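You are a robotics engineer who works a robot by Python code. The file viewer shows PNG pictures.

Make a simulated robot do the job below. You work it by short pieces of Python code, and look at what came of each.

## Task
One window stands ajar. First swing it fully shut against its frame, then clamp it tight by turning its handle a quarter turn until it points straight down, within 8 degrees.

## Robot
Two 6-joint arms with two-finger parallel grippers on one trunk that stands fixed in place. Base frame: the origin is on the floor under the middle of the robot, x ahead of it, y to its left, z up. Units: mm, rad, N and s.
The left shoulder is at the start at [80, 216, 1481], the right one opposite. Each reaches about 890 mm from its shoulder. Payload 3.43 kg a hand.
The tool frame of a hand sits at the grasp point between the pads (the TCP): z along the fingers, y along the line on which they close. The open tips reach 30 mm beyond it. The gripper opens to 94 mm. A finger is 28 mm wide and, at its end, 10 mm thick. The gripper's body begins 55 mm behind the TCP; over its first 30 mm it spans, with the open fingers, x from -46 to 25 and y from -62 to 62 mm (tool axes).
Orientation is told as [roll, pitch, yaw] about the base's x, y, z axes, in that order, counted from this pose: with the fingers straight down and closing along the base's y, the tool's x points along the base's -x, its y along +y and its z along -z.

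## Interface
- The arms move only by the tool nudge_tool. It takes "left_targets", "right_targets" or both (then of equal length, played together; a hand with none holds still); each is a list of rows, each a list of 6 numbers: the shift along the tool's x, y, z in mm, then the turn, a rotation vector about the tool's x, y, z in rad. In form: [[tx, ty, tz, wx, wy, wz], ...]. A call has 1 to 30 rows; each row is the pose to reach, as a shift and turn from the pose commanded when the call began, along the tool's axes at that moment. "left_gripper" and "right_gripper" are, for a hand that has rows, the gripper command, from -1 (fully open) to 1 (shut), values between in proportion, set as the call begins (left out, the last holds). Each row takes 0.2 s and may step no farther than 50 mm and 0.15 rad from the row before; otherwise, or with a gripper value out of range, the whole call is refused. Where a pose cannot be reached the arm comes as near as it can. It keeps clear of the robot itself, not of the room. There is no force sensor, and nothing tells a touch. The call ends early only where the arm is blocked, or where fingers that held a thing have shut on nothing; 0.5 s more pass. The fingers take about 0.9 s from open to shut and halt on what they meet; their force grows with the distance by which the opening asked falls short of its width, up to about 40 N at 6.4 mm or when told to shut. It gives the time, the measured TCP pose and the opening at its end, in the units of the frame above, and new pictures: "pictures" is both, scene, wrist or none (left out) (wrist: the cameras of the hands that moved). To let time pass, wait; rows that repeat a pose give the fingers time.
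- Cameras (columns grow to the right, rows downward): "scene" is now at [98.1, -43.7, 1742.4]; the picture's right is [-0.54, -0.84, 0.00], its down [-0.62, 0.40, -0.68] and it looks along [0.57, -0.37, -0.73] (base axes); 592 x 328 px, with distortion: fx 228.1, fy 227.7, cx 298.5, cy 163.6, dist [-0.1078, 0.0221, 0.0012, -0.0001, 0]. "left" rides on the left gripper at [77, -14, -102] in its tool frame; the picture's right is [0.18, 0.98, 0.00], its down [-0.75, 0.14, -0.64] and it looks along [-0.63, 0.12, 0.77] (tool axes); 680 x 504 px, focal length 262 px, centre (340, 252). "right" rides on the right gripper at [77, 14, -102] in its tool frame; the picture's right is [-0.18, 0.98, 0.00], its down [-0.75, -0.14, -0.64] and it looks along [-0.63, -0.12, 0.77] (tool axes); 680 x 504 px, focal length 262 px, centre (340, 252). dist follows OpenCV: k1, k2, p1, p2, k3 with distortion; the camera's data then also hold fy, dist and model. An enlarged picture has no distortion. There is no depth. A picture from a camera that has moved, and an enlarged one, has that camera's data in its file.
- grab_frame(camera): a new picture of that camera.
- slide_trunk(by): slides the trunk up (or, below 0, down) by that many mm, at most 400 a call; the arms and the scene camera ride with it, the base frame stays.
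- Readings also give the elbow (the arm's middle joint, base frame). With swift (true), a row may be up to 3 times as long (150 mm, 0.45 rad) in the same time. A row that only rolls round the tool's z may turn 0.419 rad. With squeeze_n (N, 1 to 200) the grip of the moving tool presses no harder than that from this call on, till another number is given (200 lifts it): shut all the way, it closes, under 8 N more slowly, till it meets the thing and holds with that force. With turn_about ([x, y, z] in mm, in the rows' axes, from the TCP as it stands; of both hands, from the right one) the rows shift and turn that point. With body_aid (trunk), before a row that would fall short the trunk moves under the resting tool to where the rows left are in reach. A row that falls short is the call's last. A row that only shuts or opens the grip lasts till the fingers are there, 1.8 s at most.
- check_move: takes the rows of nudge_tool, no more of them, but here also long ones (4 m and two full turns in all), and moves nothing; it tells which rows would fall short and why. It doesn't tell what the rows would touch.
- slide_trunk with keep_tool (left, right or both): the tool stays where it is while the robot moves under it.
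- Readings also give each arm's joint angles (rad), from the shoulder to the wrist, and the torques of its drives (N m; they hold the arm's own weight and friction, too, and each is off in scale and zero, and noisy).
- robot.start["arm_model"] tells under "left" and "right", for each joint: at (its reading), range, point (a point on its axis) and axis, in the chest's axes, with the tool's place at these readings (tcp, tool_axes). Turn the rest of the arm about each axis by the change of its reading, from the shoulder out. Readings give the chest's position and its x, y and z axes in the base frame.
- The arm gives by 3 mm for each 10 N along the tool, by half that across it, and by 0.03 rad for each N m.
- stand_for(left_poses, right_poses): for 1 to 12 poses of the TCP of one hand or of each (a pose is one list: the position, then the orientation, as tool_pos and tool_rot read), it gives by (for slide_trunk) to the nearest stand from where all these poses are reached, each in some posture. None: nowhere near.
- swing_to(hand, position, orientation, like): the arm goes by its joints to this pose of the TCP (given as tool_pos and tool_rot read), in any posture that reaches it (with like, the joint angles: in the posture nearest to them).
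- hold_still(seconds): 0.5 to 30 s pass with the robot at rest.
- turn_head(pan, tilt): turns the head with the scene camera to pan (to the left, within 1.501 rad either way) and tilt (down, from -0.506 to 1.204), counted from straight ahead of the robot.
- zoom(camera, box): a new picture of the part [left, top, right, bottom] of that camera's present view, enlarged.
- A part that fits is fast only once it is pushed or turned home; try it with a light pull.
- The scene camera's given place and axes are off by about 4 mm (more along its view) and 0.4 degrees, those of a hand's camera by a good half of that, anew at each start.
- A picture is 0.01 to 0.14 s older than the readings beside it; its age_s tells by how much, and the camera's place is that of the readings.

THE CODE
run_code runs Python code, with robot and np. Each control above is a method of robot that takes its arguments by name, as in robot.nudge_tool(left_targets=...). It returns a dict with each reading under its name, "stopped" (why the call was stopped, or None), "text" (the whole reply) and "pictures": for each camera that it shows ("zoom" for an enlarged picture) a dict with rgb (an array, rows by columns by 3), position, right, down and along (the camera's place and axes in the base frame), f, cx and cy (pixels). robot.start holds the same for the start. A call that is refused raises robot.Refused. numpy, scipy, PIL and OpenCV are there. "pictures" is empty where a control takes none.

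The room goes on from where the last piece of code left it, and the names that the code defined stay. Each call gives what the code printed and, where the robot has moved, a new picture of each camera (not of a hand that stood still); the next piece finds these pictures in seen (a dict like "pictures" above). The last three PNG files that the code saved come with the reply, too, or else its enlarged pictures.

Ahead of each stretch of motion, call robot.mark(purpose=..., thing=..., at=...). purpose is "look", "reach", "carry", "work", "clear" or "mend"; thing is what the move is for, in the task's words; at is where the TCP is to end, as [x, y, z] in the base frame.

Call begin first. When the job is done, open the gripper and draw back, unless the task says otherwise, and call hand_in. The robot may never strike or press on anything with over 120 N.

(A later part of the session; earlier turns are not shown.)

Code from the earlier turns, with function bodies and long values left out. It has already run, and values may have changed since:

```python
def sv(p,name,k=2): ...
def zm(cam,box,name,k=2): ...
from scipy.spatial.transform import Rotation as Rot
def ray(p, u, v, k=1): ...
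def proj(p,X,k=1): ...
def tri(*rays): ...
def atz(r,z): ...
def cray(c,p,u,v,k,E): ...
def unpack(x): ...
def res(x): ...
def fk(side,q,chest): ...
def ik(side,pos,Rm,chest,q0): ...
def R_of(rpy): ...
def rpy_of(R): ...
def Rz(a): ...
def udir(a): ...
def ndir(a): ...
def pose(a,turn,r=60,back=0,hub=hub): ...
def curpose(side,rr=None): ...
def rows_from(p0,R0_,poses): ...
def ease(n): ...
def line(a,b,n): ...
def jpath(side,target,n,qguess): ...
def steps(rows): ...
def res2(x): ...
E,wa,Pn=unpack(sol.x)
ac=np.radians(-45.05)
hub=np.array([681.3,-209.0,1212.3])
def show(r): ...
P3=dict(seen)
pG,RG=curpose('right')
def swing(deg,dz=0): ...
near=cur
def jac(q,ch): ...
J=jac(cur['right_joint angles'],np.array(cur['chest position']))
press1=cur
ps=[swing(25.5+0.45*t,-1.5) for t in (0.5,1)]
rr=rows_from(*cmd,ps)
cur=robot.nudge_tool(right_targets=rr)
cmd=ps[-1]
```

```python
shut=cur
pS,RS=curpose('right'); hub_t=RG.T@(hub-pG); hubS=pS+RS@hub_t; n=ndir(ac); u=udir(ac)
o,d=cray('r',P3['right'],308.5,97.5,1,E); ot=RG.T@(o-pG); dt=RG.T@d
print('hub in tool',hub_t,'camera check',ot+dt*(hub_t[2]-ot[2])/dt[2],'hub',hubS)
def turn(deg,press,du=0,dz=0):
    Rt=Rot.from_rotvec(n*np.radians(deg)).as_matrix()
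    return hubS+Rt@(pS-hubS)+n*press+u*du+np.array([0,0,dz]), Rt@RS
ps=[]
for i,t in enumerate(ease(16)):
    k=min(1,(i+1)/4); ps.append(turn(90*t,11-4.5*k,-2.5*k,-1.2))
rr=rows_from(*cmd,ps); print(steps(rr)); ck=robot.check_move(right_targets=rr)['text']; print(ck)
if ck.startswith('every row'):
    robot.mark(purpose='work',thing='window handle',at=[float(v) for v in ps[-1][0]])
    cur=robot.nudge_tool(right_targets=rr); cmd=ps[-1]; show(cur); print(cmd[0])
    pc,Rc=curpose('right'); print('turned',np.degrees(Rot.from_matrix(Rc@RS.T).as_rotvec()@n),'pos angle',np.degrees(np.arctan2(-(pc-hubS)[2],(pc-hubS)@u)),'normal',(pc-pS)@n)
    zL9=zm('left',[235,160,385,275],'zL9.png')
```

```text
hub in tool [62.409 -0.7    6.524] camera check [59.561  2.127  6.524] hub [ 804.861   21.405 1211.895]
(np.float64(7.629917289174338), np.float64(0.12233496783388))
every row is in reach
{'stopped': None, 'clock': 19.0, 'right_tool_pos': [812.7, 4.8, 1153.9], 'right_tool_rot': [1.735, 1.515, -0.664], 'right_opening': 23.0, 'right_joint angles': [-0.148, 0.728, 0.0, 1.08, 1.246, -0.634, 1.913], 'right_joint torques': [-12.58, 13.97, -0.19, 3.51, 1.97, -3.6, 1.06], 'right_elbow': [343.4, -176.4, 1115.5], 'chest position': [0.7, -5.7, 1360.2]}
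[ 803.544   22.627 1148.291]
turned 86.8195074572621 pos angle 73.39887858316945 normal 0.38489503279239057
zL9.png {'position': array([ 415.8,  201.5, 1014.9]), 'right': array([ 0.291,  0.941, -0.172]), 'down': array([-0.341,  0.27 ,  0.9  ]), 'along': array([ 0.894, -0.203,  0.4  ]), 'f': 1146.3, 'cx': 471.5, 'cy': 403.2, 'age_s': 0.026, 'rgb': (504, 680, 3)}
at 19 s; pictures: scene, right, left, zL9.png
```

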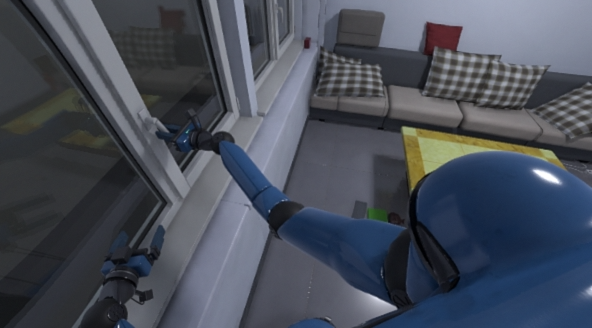

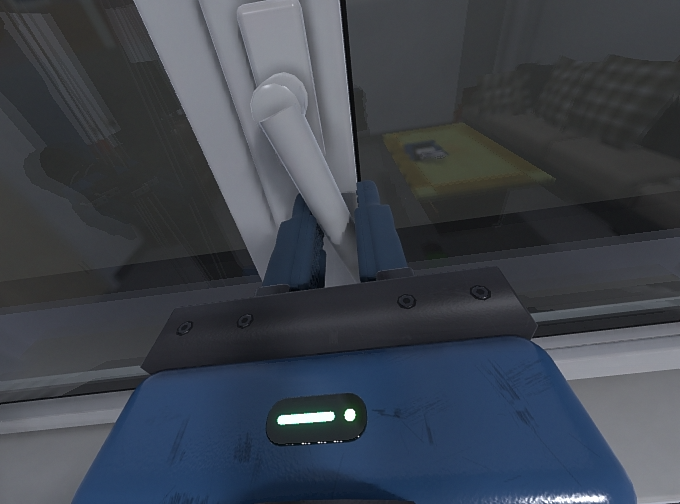

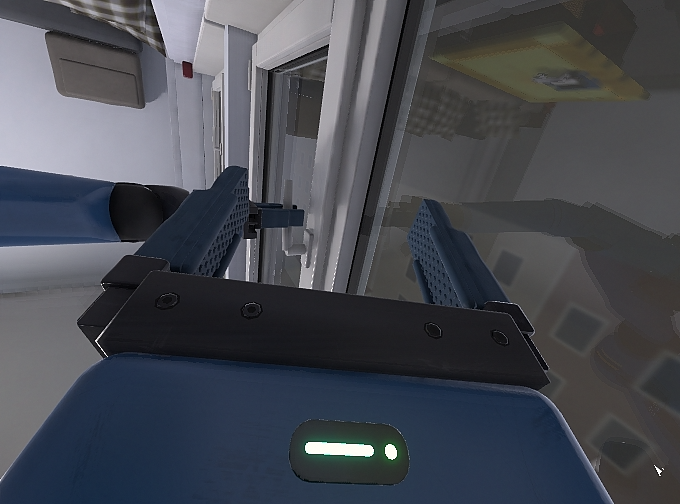

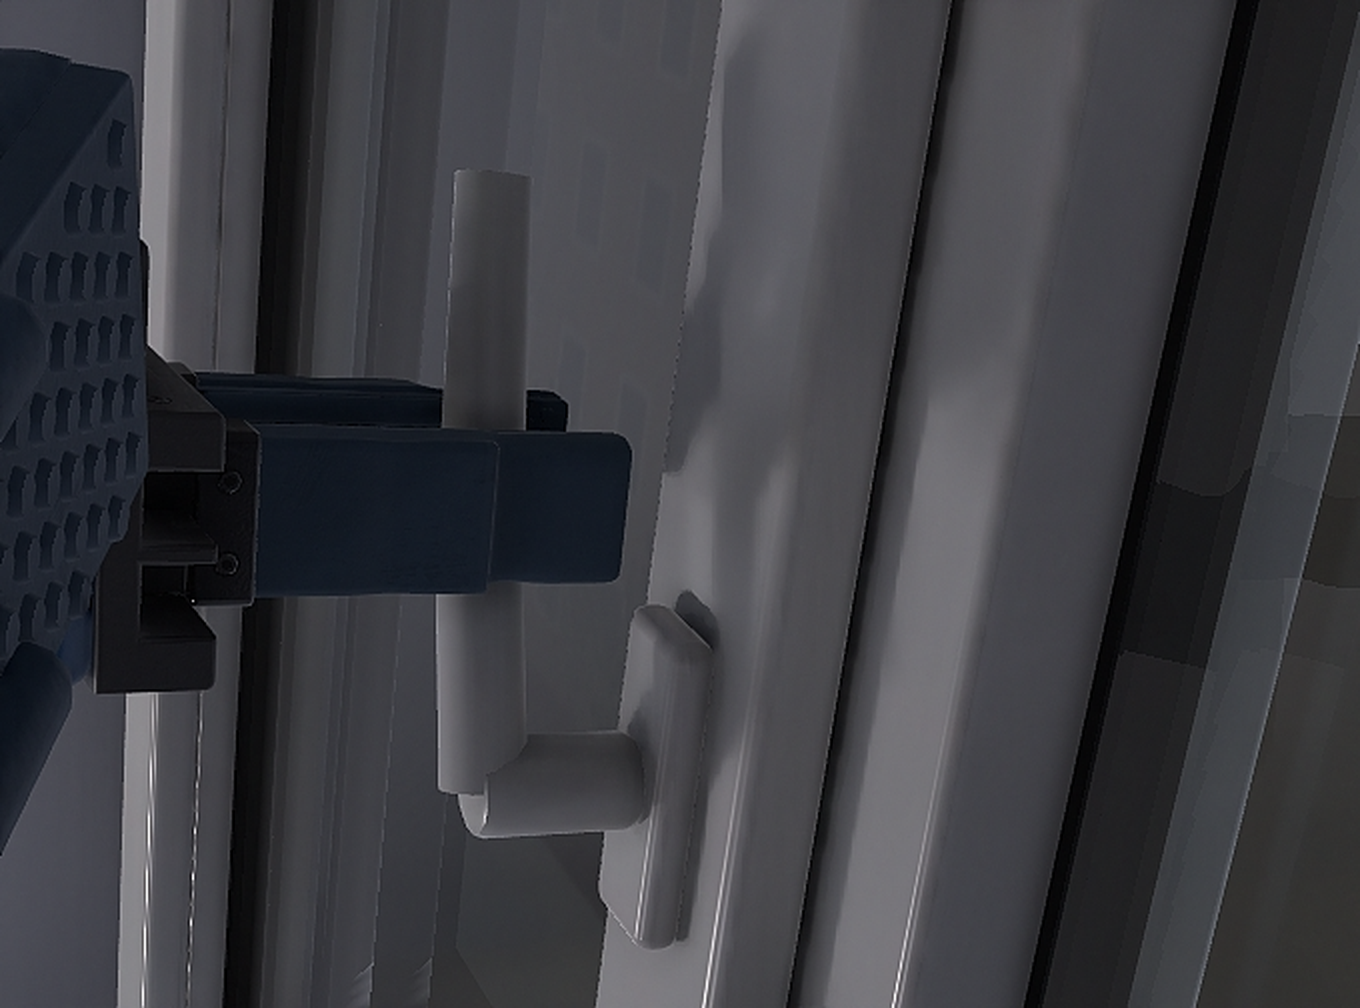

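```python
t1=cur; P5=dict(seen)
def onplane(r,off):
    o,d=r; return o+d*(hubS@n+off-o@n)/(d@n)
def ang(A,B): d=B-A; return np.degrees(np.arctan2(-d[2],d@u)),np.linalg.norm(d)
zR5=zm('right',[200,50,440,280],'zR5.png')
zS7=zm('scene',[125,100,205,150],'zS7.png')
print(ang(onplane(cray('r',P5['right'],277,116,1,E),0),onplane(cray('r',P5['right'],329,208,1,E),0)))
J=jac(cur['right_joint angles'],np.array(cur['chest position']))
print('torque per N along normal',J[:,:3]@n,' along wall',J[:,:3]@u,'up',J[:,2],'Mn',J[:,3:]@n)
```

```text
zR5.png {'position': array([ 743.1,  -71.5, 1231.1]), 'right': array([ 0.671, -0.729, -0.132]), 'down': array([-0.536, -0.355, -0.766]), 'along': array([ 0.512,  0.585, -0.629]), 'f': 573.1, 'cx': 383.8, 'cy': 442.6, 'age_s': 0.044, 'rgb': (504, 680, 3)}
zS7.png {'position': array([  99.4,  -49.9, 1621.9]), 'right': array([-0.542, -0.84 , -0.003]), 'down': array([-0.617,  0.401, -0.677]), 'along': array([ 0.57 , -0.365, -0.736]), 'f': 1366.1, 'cx': 1139.6, 'cy': 411.5, 'age_s': 0.024, 'rgb': (328, 592, 3)}
(np.float64(72.47365236284146), np.float64(45.42921749388196))
torque per N along normal [-0.357  0.166 -0.032  0.001 -0.008  0.   ]  along wall [ 0.676  0.122 -0.024 -0.047  0.189 -0.   ] up [0.    0.756 0.487 0.112 0.08  0.   ] Mn [ 0.    -0.594 -0.594  0.782 -0.011  0.999]
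at 19 s; pictures: zR5.png, zS7.png
```

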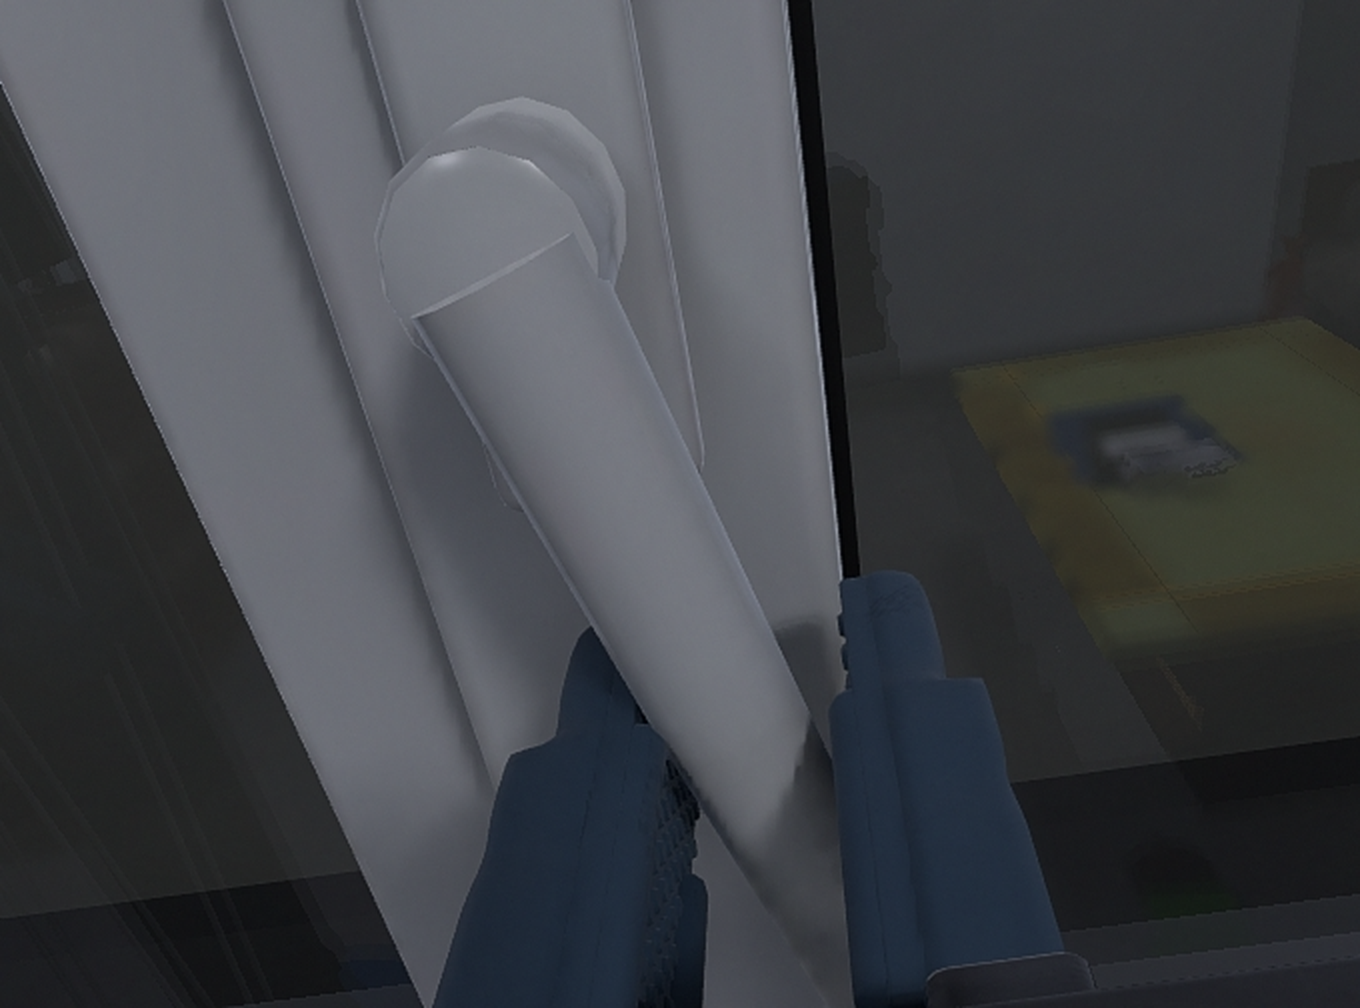

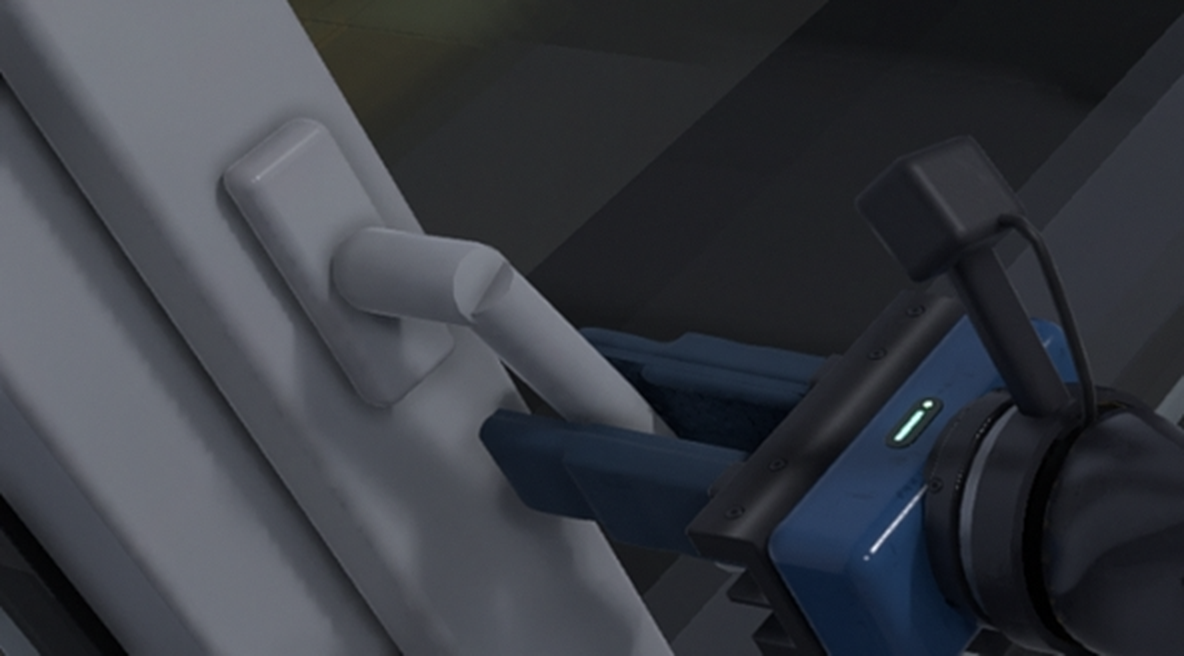

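```python
c0=cmd
ps=[(c0[0]-u*19*t+np.array([0,0,-1.0*t]),Rot.from_rotvec(n*np.radians(12*t)).as_matrix()@c0[1]) for t in ease(5)]
rr=rows_from(*cmd,ps)
robot.mark(purpose='work',thing='window handle',at=[float(v) for v in turn(90,0)[0]])
cur=robot.nudge_tool(right_targets=rr); cmd=ps[-1]; show(cur); print(cmd[0])
def rep():
    pc,Rc=curpose('right'); print('turned',np.degrees(Rot.from_matrix(Rc@RS.T).as_rotvec()@n),'pos angle',np.degrees(np.arctan2(-(pc-hubS)[2],(pc-hubS)@u)),'normal',(pc-pS)@n,'lag u,n,z',(cmd[0]-pc)@u,(cmd[0]-pc)@n,(cmd[0]-pc)[2])
rep()
zL10=zm('left',[235,160,385,275],'zL10.png')
zR6=zm('right',[200,50,440,280],'zR6.png')
```

```text
{'stopped': None, 'clock': 20.3, 'right_tool_pos': [801.3, 14.8, 1152.2], 'right_tool_rot': [-1.611, 1.401, 2.273], 'right_opening': 22.4, 'right_joint angles': [-0.171, 0.693, 0.0, 1.138, 1.196, -0.62, 2.19], 'right_joint torques': [-15.98, 13.78, 0.44, 4.2, 2.14, -4.32, 0.73], 'right_elbow': [334.5, -170.6, 1106.5], 'chest position': [2.8, -5.8, 1361.1]}
[ 790.121   36.074 1147.291]
turned 99.69394978330999 pos angle 87.92866187106544 normal -0.6182593176474965 lag u,n,z -22.953752322694765 7.118259317647539 -4.909239748260006
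zL10.png {'position': array([ 415.1,  202.4, 1014.5]), 'right': array([ 0.289,  0.942, -0.171]), 'down': array([-0.342,  0.269,  0.9  ]), 'along': array([ 0.894, -0.202,  0.4  ]), 'f': 1146.3, 'cx': 471.5, 'cy': 403.2, 'age_s': 0.048, 'rgb': (504, 680, 3)}
zR6.png {'position': array([ 743.6,  -75. , 1224.8]), 'right': array([ 0.635, -0.689, -0.349]), 'down': array([-0.651, -0.234, -0.722]), 'along': array([ 0.416,  0.686, -0.597]), 'f': 573.1, 'cx': 383.8, 'cy': 442.6, 'age_s': 0.033, 'rgb': (504, 680, 3)}
at 20 s; pictures: scene, right, zL10.png, zR6.png
```

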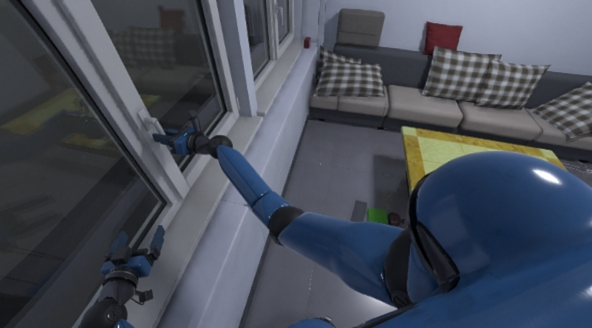

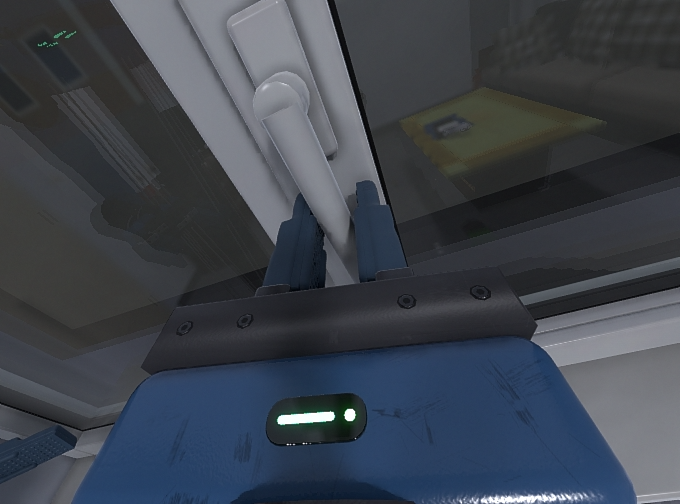

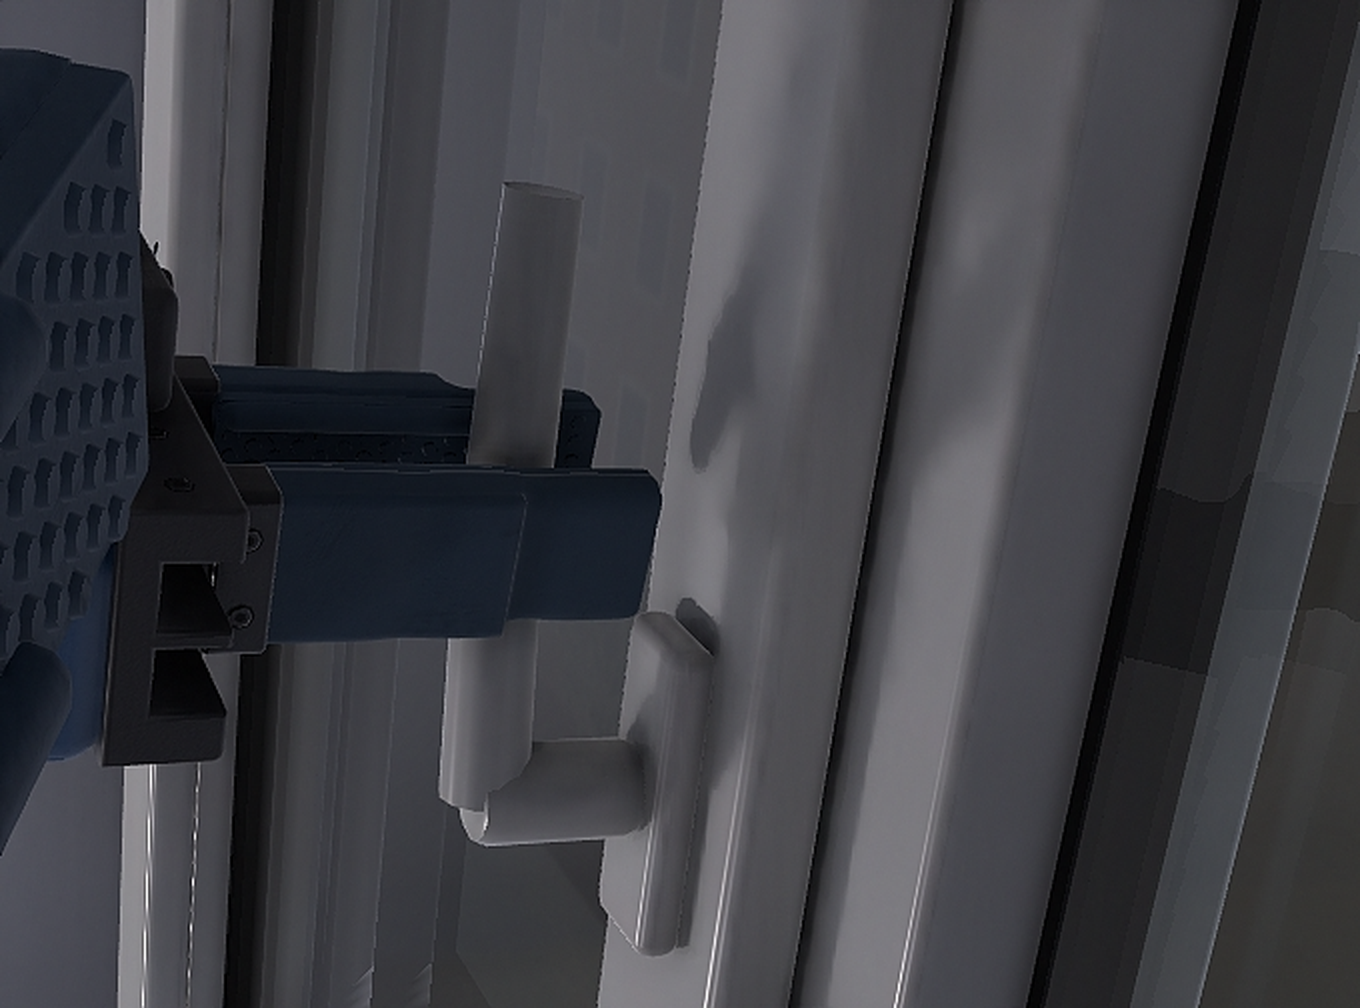

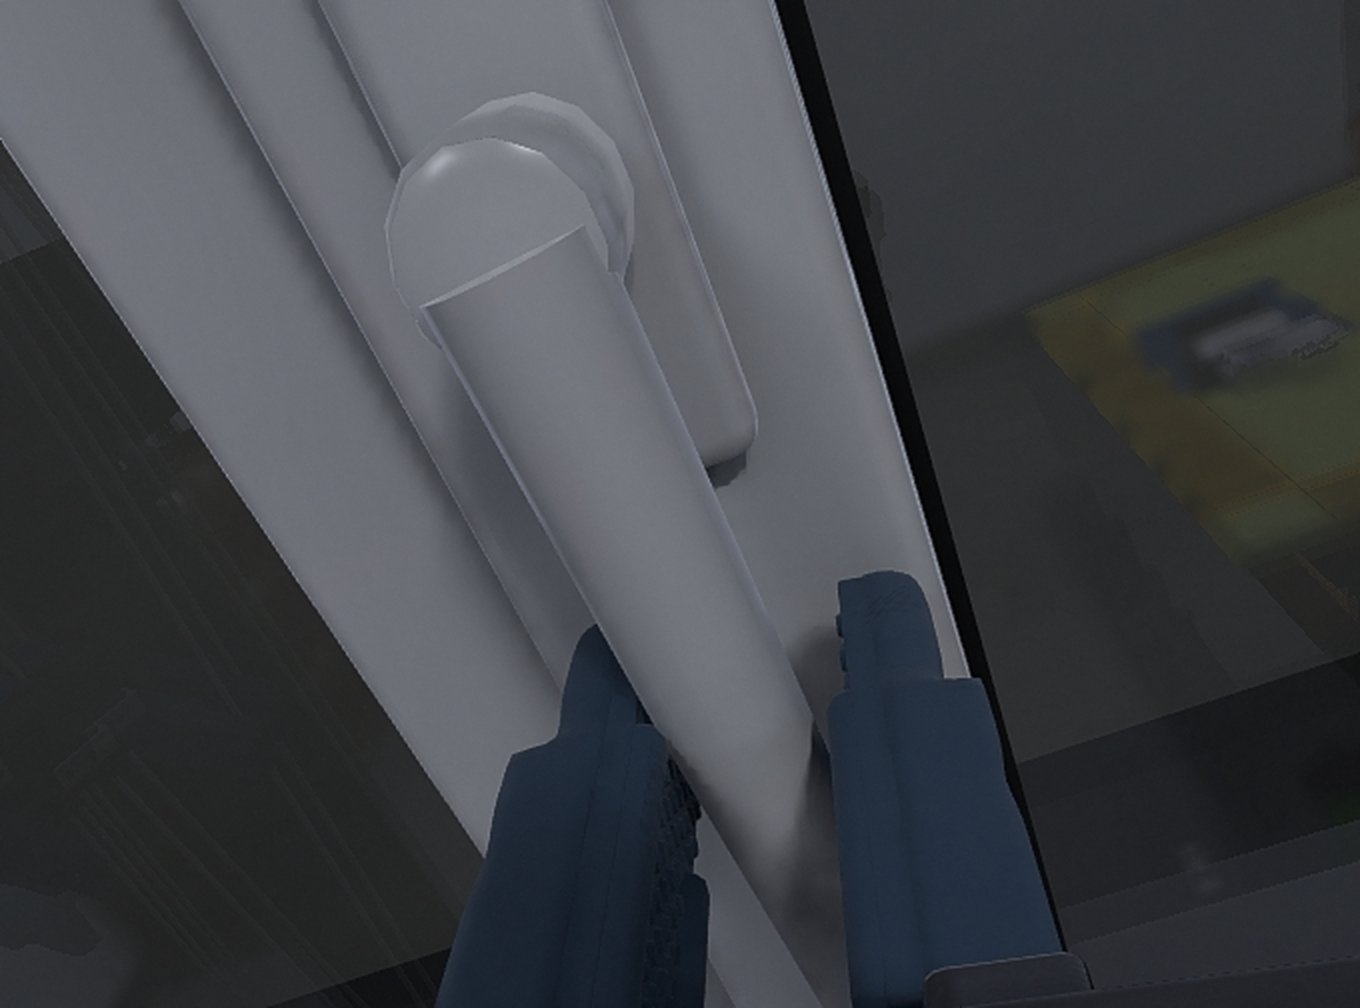

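```python
t2=cur
for nm,a,b in [('left edge',(422,305),(645,712)),('right edge',(624,285),(812,712))]:
    print(nm,ang(onplane(cray('r',zR6,*a,2,E),0),onplane(cray('r',zR6,*b,2,E),0)))
print('root edge',ang(onplane(cray('r',zR6,422,305,2,E),0),onplane(cray('r',zR6,584,226,2,E),0)))
print('root edge before',ang(onplane(cray('r',zR5,413,318,2,E),0),onplane(cray('r',zR5,573,234,2,E),0)))
print('left cam',ang(onplane(cray('l',zL10,484,800,2,E),0),onplane(cray('l',zL10,543,191,2,E),5.5)),'before',ang(onplane(cray('l',zL9,482,791,2,E),0),onplane(cray('l',zL9,492,174,2,E),5.5)))
zS8=zm('scene',[125,105,205,160],'zS8.png')
```

```text
left edge (np.float64(88.24919149088703), np.float64(46.23151217504192))
right edge (np.float64(88.2564597836915), np.float64(48.32970701451096))
root edge (np.float64(-1.7283444739799911), np.float64(16.545783318043313))
root edge before (np.float64(-16.091503378428317), np.float64(16.418845800565748))
left cam (np.float64(82.82651463405169), np.float64(119.28943926093118)) before (np.float64(69.15404728169126), np.float64(122.36916424016498))
zS8.png {'position': array([ 100.9,  -51.1, 1621.8]), 'right': array([-0.543, -0.84 , -0.003]), 'down': array([-0.618,  0.401, -0.676]), 'along': array([ 0.569, -0.365, -0.737]), 'f': 1258.7, 'cx': 1072.3, 'cy': 348.7, 'age_s': 0.046, 'rgb': (328, 592, 3)}
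at 20 s; pictures: zS8.png
```

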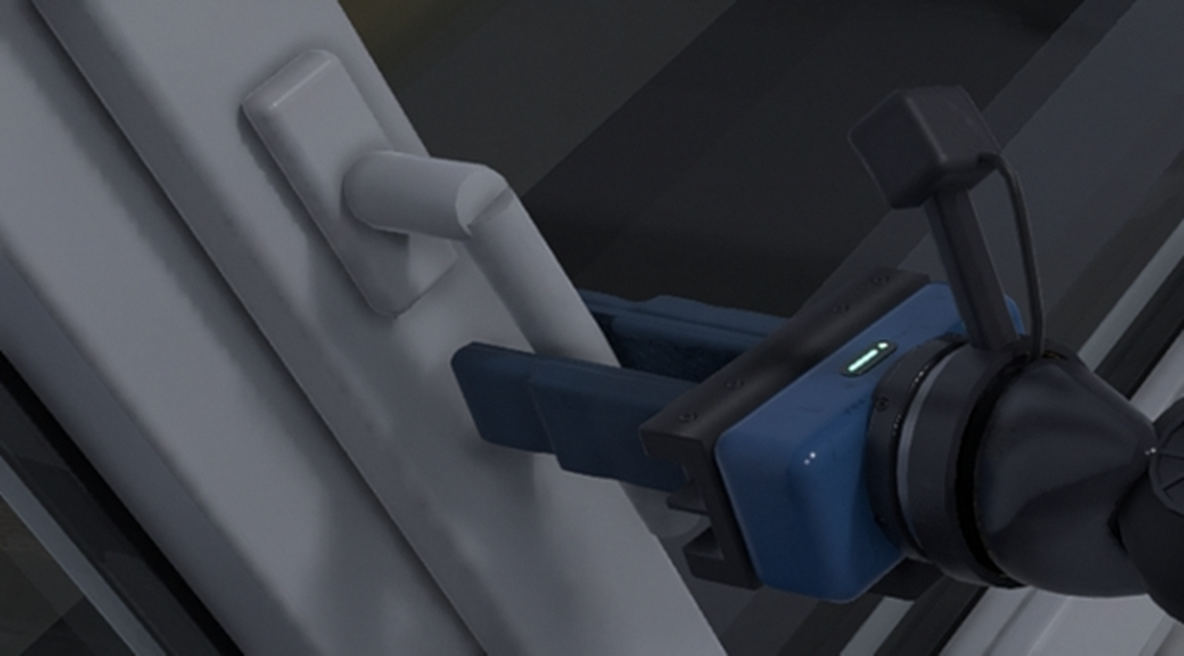

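```python
pc,Rc=curpose('right')
tgt=(pc-u*7-n*8+np.array([0,0,-2.]),turn(90,0)[1])
ps=line(cmd,tgt,5)
rr=rows_from(*cmd,ps)
robot.mark(purpose='work',thing='window handle',at=[float(v) for v in pc])
cur=robot.nudge_tool(right_targets=rr); cmd=ps[-1]; show(cur); rep()
zL11=zm('left',[235,160,385,275],'zL11.png')
zR7=zm('right',[200,50,440,280],'zR7.png')
```

```text
{'stopped': None, 'clock': 21.8, 'right_tool_pos': [800.7, 13.6, 1149.2], 'right_tool_rot': [1.746, 1.547, -0.621], 'right_opening': 16.5, 'right_joint angles': [-0.147, 0.693, 0.0, 1.134, 1.243, -0.668, 1.962], 'right_joint torques': [-0.46, 19.59, 0.29, 7.3, 1.62, -0.74, 0.56], 'right_elbow': [335.3, -177.1, 1106.0], 'chest position': [3.9, 0.2, 1360.3]}
turned 88.6550198484743 pos angle 87.63951058405456 normal -1.8906807989420524 lag u,n,z -7.4253746277577894 -6.727578518705453 1.0
zL11.png {'position': array([ 416.9,  205.4, 1012.5]), 'right': array([ 0.291,  0.94 , -0.178]), 'down': array([-0.338,  0.275,  0.9  ]), 'along': array([ 0.895, -0.202,  0.398]), 'f': 1146.3, 'cx': 471.5, 'cy': 403.2, 'age_s': 0.037, 'rgb': (504, 680, 3)}
zR7.png {'position': array([ 736.5,  -67.5, 1226.9]), 'right': array([ 0.691, -0.704, -0.162]), 'down': array([-0.543, -0.358, -0.76 ]), 'along': array([ 0.477,  0.613, -0.63 ]), 'f': 573.1, 'cx': 383.8, 'cy': 442.6, 'age_s': 0.022, 'rgb': (504, 680, 3)}
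at 22 s; pictures: scene, right, left, zL11.png, zR7.png
```

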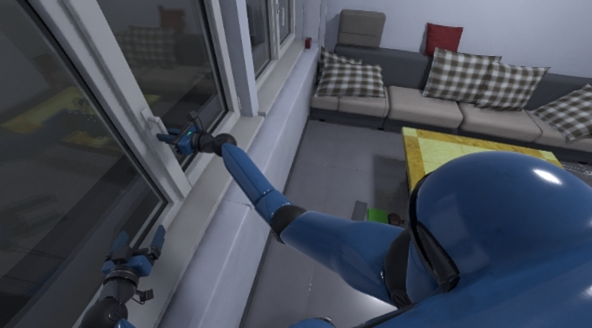

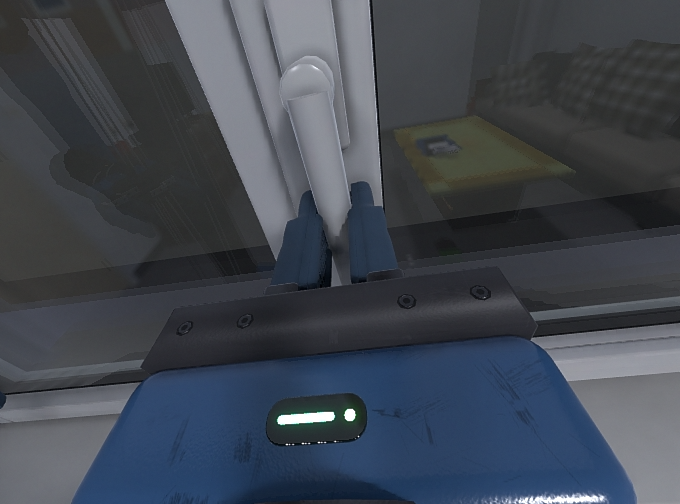

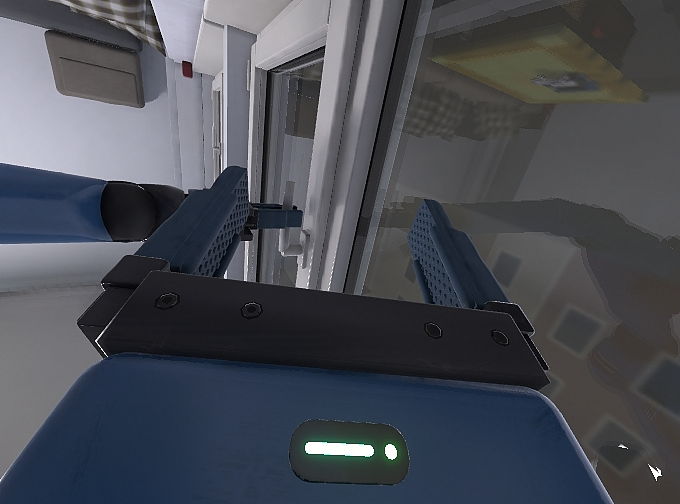

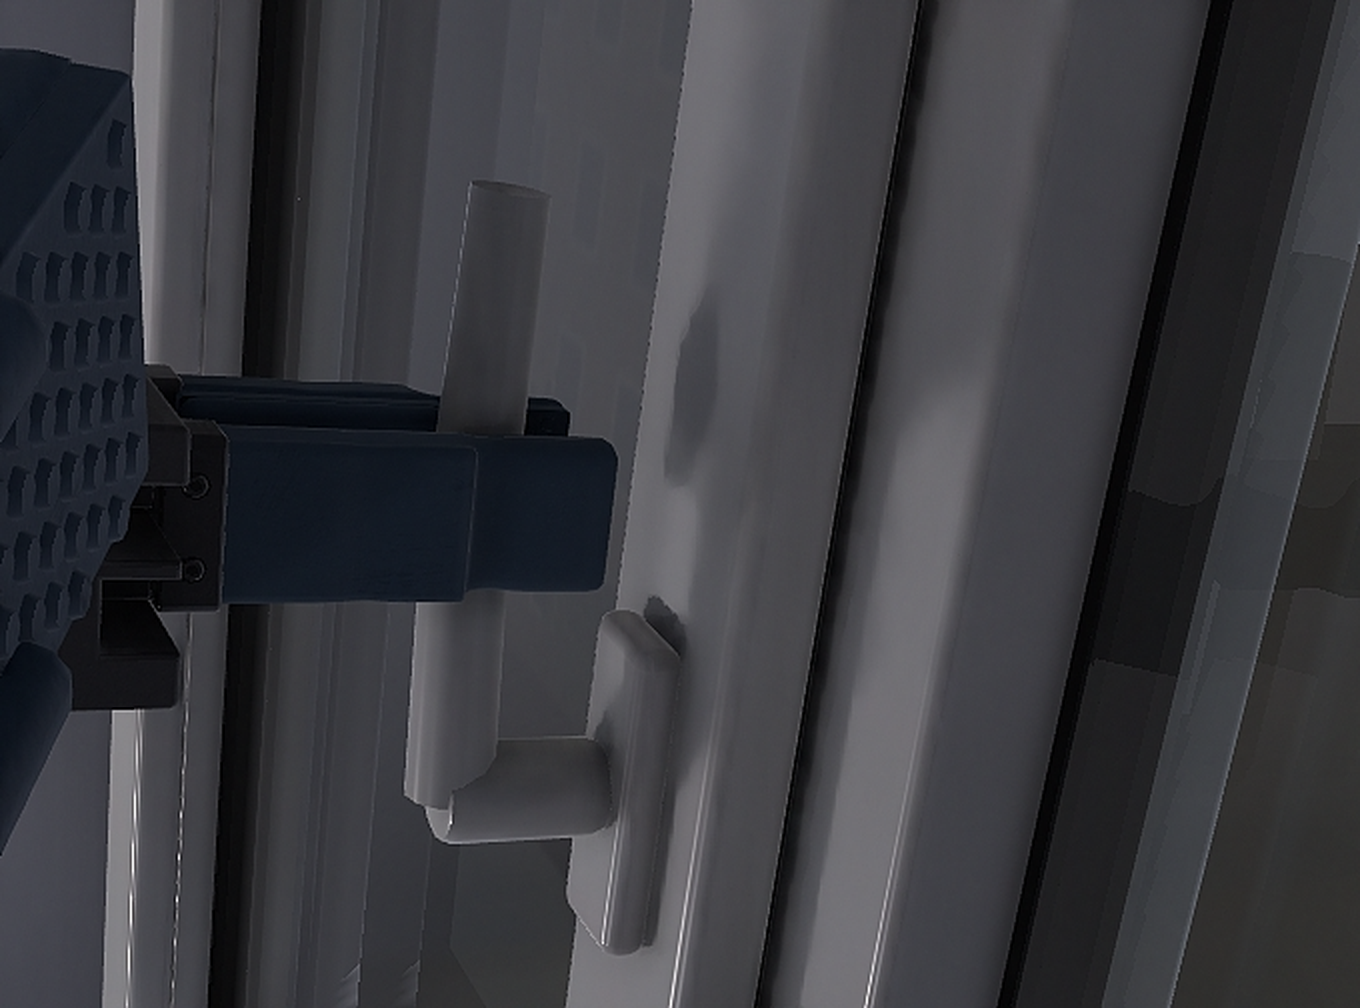

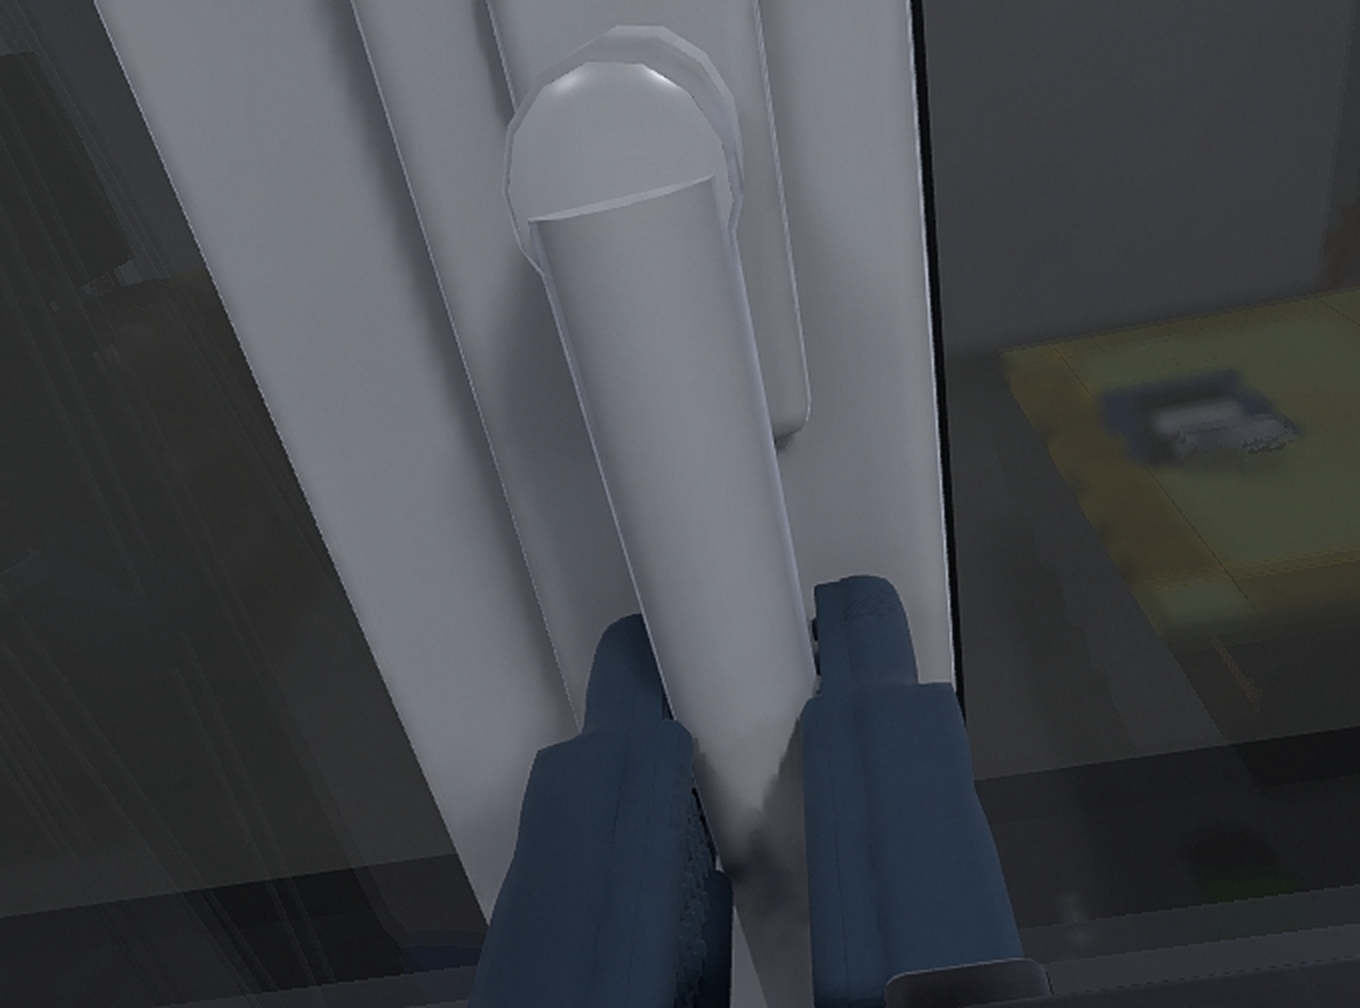

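```python
print('root edge',ang(onplane(cray('r',zR7,528,220,2,E),0),onplane(cray('r',zR7,714,175,2,E),0)))
ps=[(cmd[0]-n*d,cmd[1]) for d in (0,0,0,3,14,34,60,86,108,120)]
rr=rows_from(*cmd,ps)
robot.mark(purpose='clear',thing='window handle',at=[float(v) for v in ps[-1][0]])
cur=robot.nudge_tool(right_targets=rr,right_gripper=-1); cmd=ps[-1]; show(cur)
zL12=zm('left',[235,160,385,275],'zL12.png')
zR8=zm('right',[200,0,480,250],'zR8.png')
zS9=zm('scene',[110,100,230,210],'zS9.png')
```

```text
root edge (np.float64(-2.352304626556138), np.float64(16.83713698901787))
{'stopped': None, 'clock': 25.2, 'right_tool_pos': [709.2, -71.5, 1150.2], 'right_tool_rot': [-3.046, 1.566, 0.873], 'right_opening': 93.6, 'right_joint angles': [0.0, 0.414, 0.0, 1.611, 1.155, -0.871, 2.176], 'right_joint torques': [0.1, 15.52, 0.3, 4.91, 0.47, 0.4, -0.47], 'right_elbow': [260.7, -214.6, 1044.7], 'chest position': [0.8, 0.0, 1360.0]}
zL12.png {'position': array([ 414.2,  206.9, 1014. ]), 'right': array([ 0.289,  0.941, -0.177]), 'down': array([-0.341,  0.274,  0.899]), 'along': array([ 0.895, -0.2  ,  0.4  ]), 'f': 1146.3, 'cx': 471.5, 'cy': 403.2, 'age_s': 0.05, 'rgb': (504, 680, 3)}
zR8.png {'position': array([ 644.9, -155.2, 1226.9]), 'right': array([ 0.689, -0.7  , -0.188]), 'down': array([-0.556, -0.344, -0.757]), 'along': array([ 0.465,  0.625, -0.626]), 'f': 527.3, 'cx': 340.0, 'cy': 508.0, 'age_s': 0.035, 'rgb': (504, 680, 3)}
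zS9.png {'position': array([  97.9,  -43.4, 1622.3]), 'right': array([-0.542, -0.841,  0.   ]), 'down': array([-0.617,  0.398, -0.679]), 'along': array([ 0.571, -0.368, -0.734]), 'f': 626.9, 'cx': 672.4, 'cy': 190.9, 'age_s': 0.048, 'rgb': (328, 592, 3)}
at 25 s; pictures: scene, right, zL12.png, zR8.png, zS9.png
```

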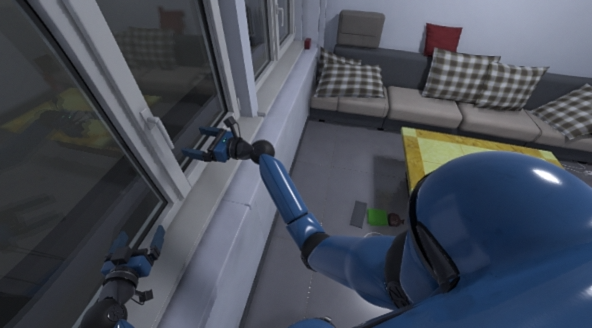

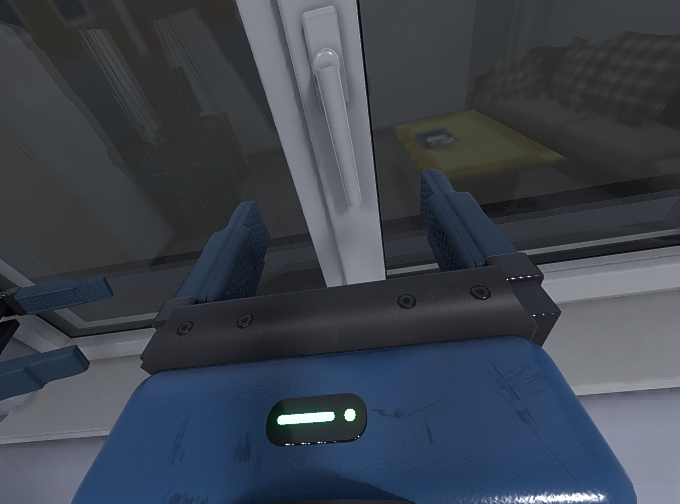

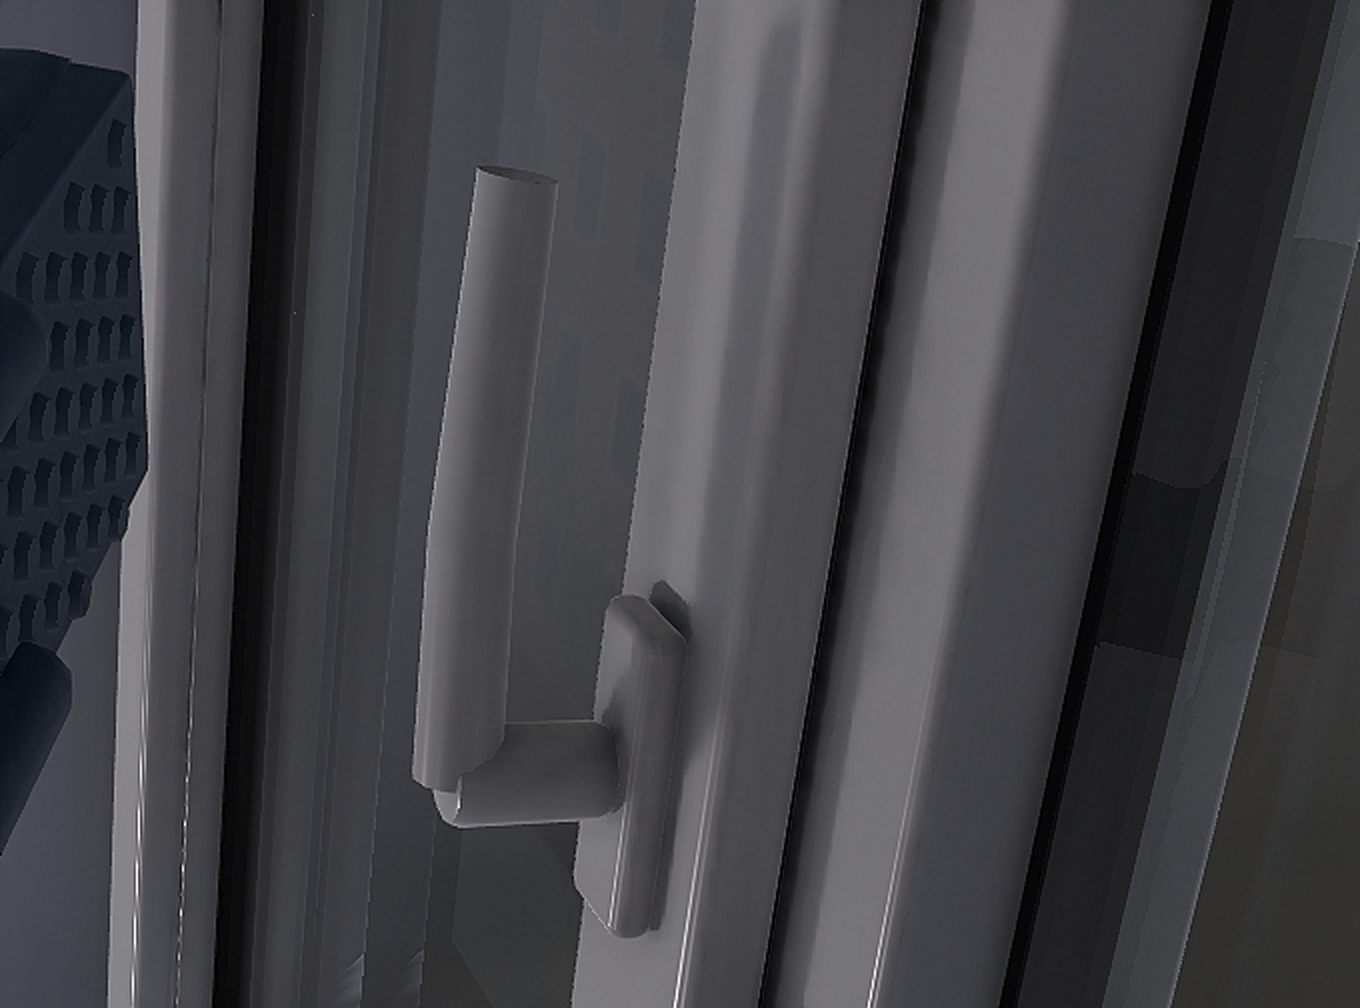

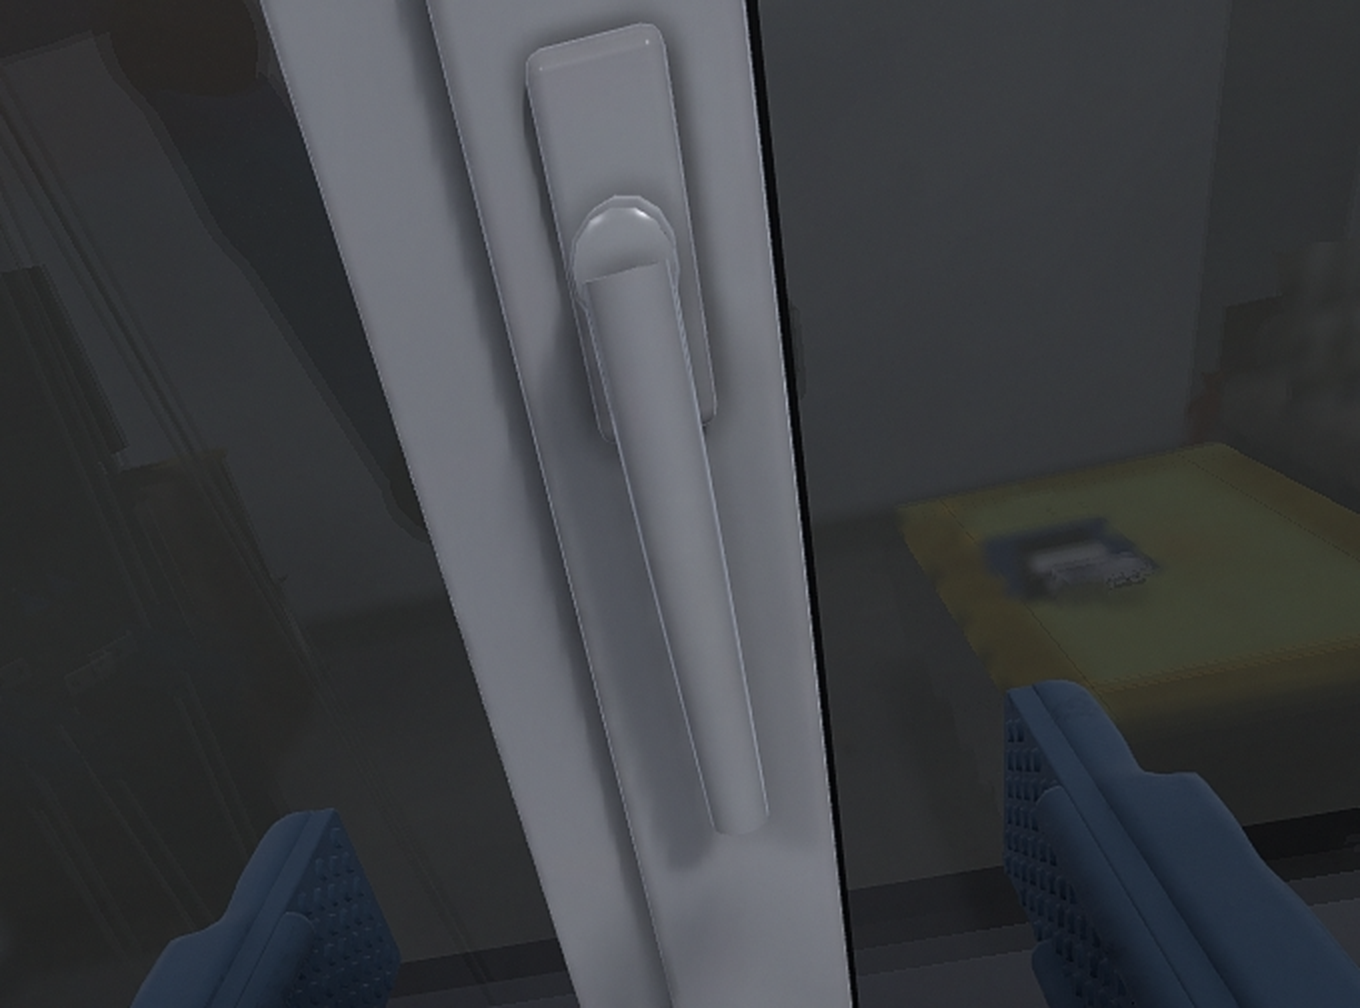

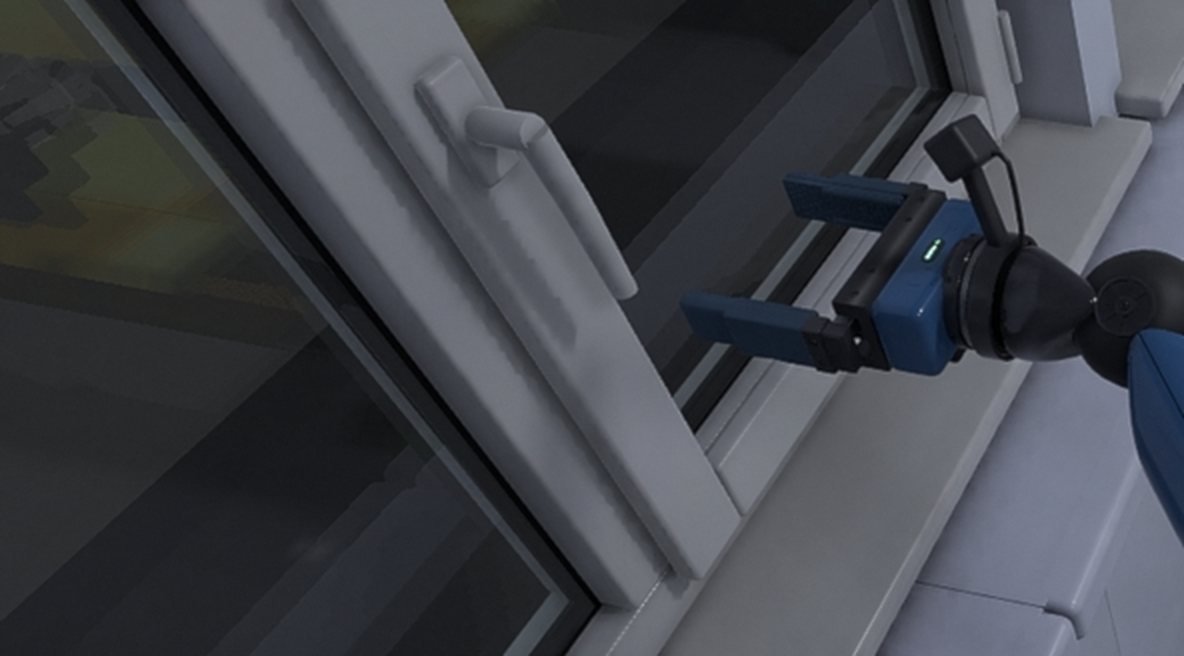

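```python
A,ea=tri(cray('r',zR8,626,272,2,E),cray('l',zL12,458,781,2,E)); B,eb=tri(cray('r',zR8,740,819,2,E),cray('l',zL12,517,174,2,E))
print(A,B,ea,eb,'angle',ang(A,B))
# sash lip edge against the fixed pane's seal edge, pressed vs now
def az(p,uv):
    o,d=cray('l',p,*uv,2,E); return o,d
def lip_n(p,lip,seal):
    o,d=az(p,lip); X=o+d*((hubS@u-30)-o@u)/(d@u)
    o,d=az(p,seal); Y=o+d*(Pn['gl']@u-o@u)/(d@u)
    return (Y-X)@n
print('pressed',lip_n(zL10,(953,0),(1236,0)),'pulled',lip_n(zL11,(918,0),(1211,0)),'now',lip_n(zL12,(921,0),(1213,0)))
```

```text
[ 805.96    21.468 1212.486] [ 809.829   19.296 1092.356] [2.2, 2.2] [1.3, 1.3] angle (np.float64(87.96381916363823), np.float64(120.21241433643232))
pressed 33.15908152769215 pulled 35.032002937107976 now 35.392981090169684
at 25 s; pictures: none, as the robot has not moved
```

Request:
hand_in()

```text
Handed in.
```

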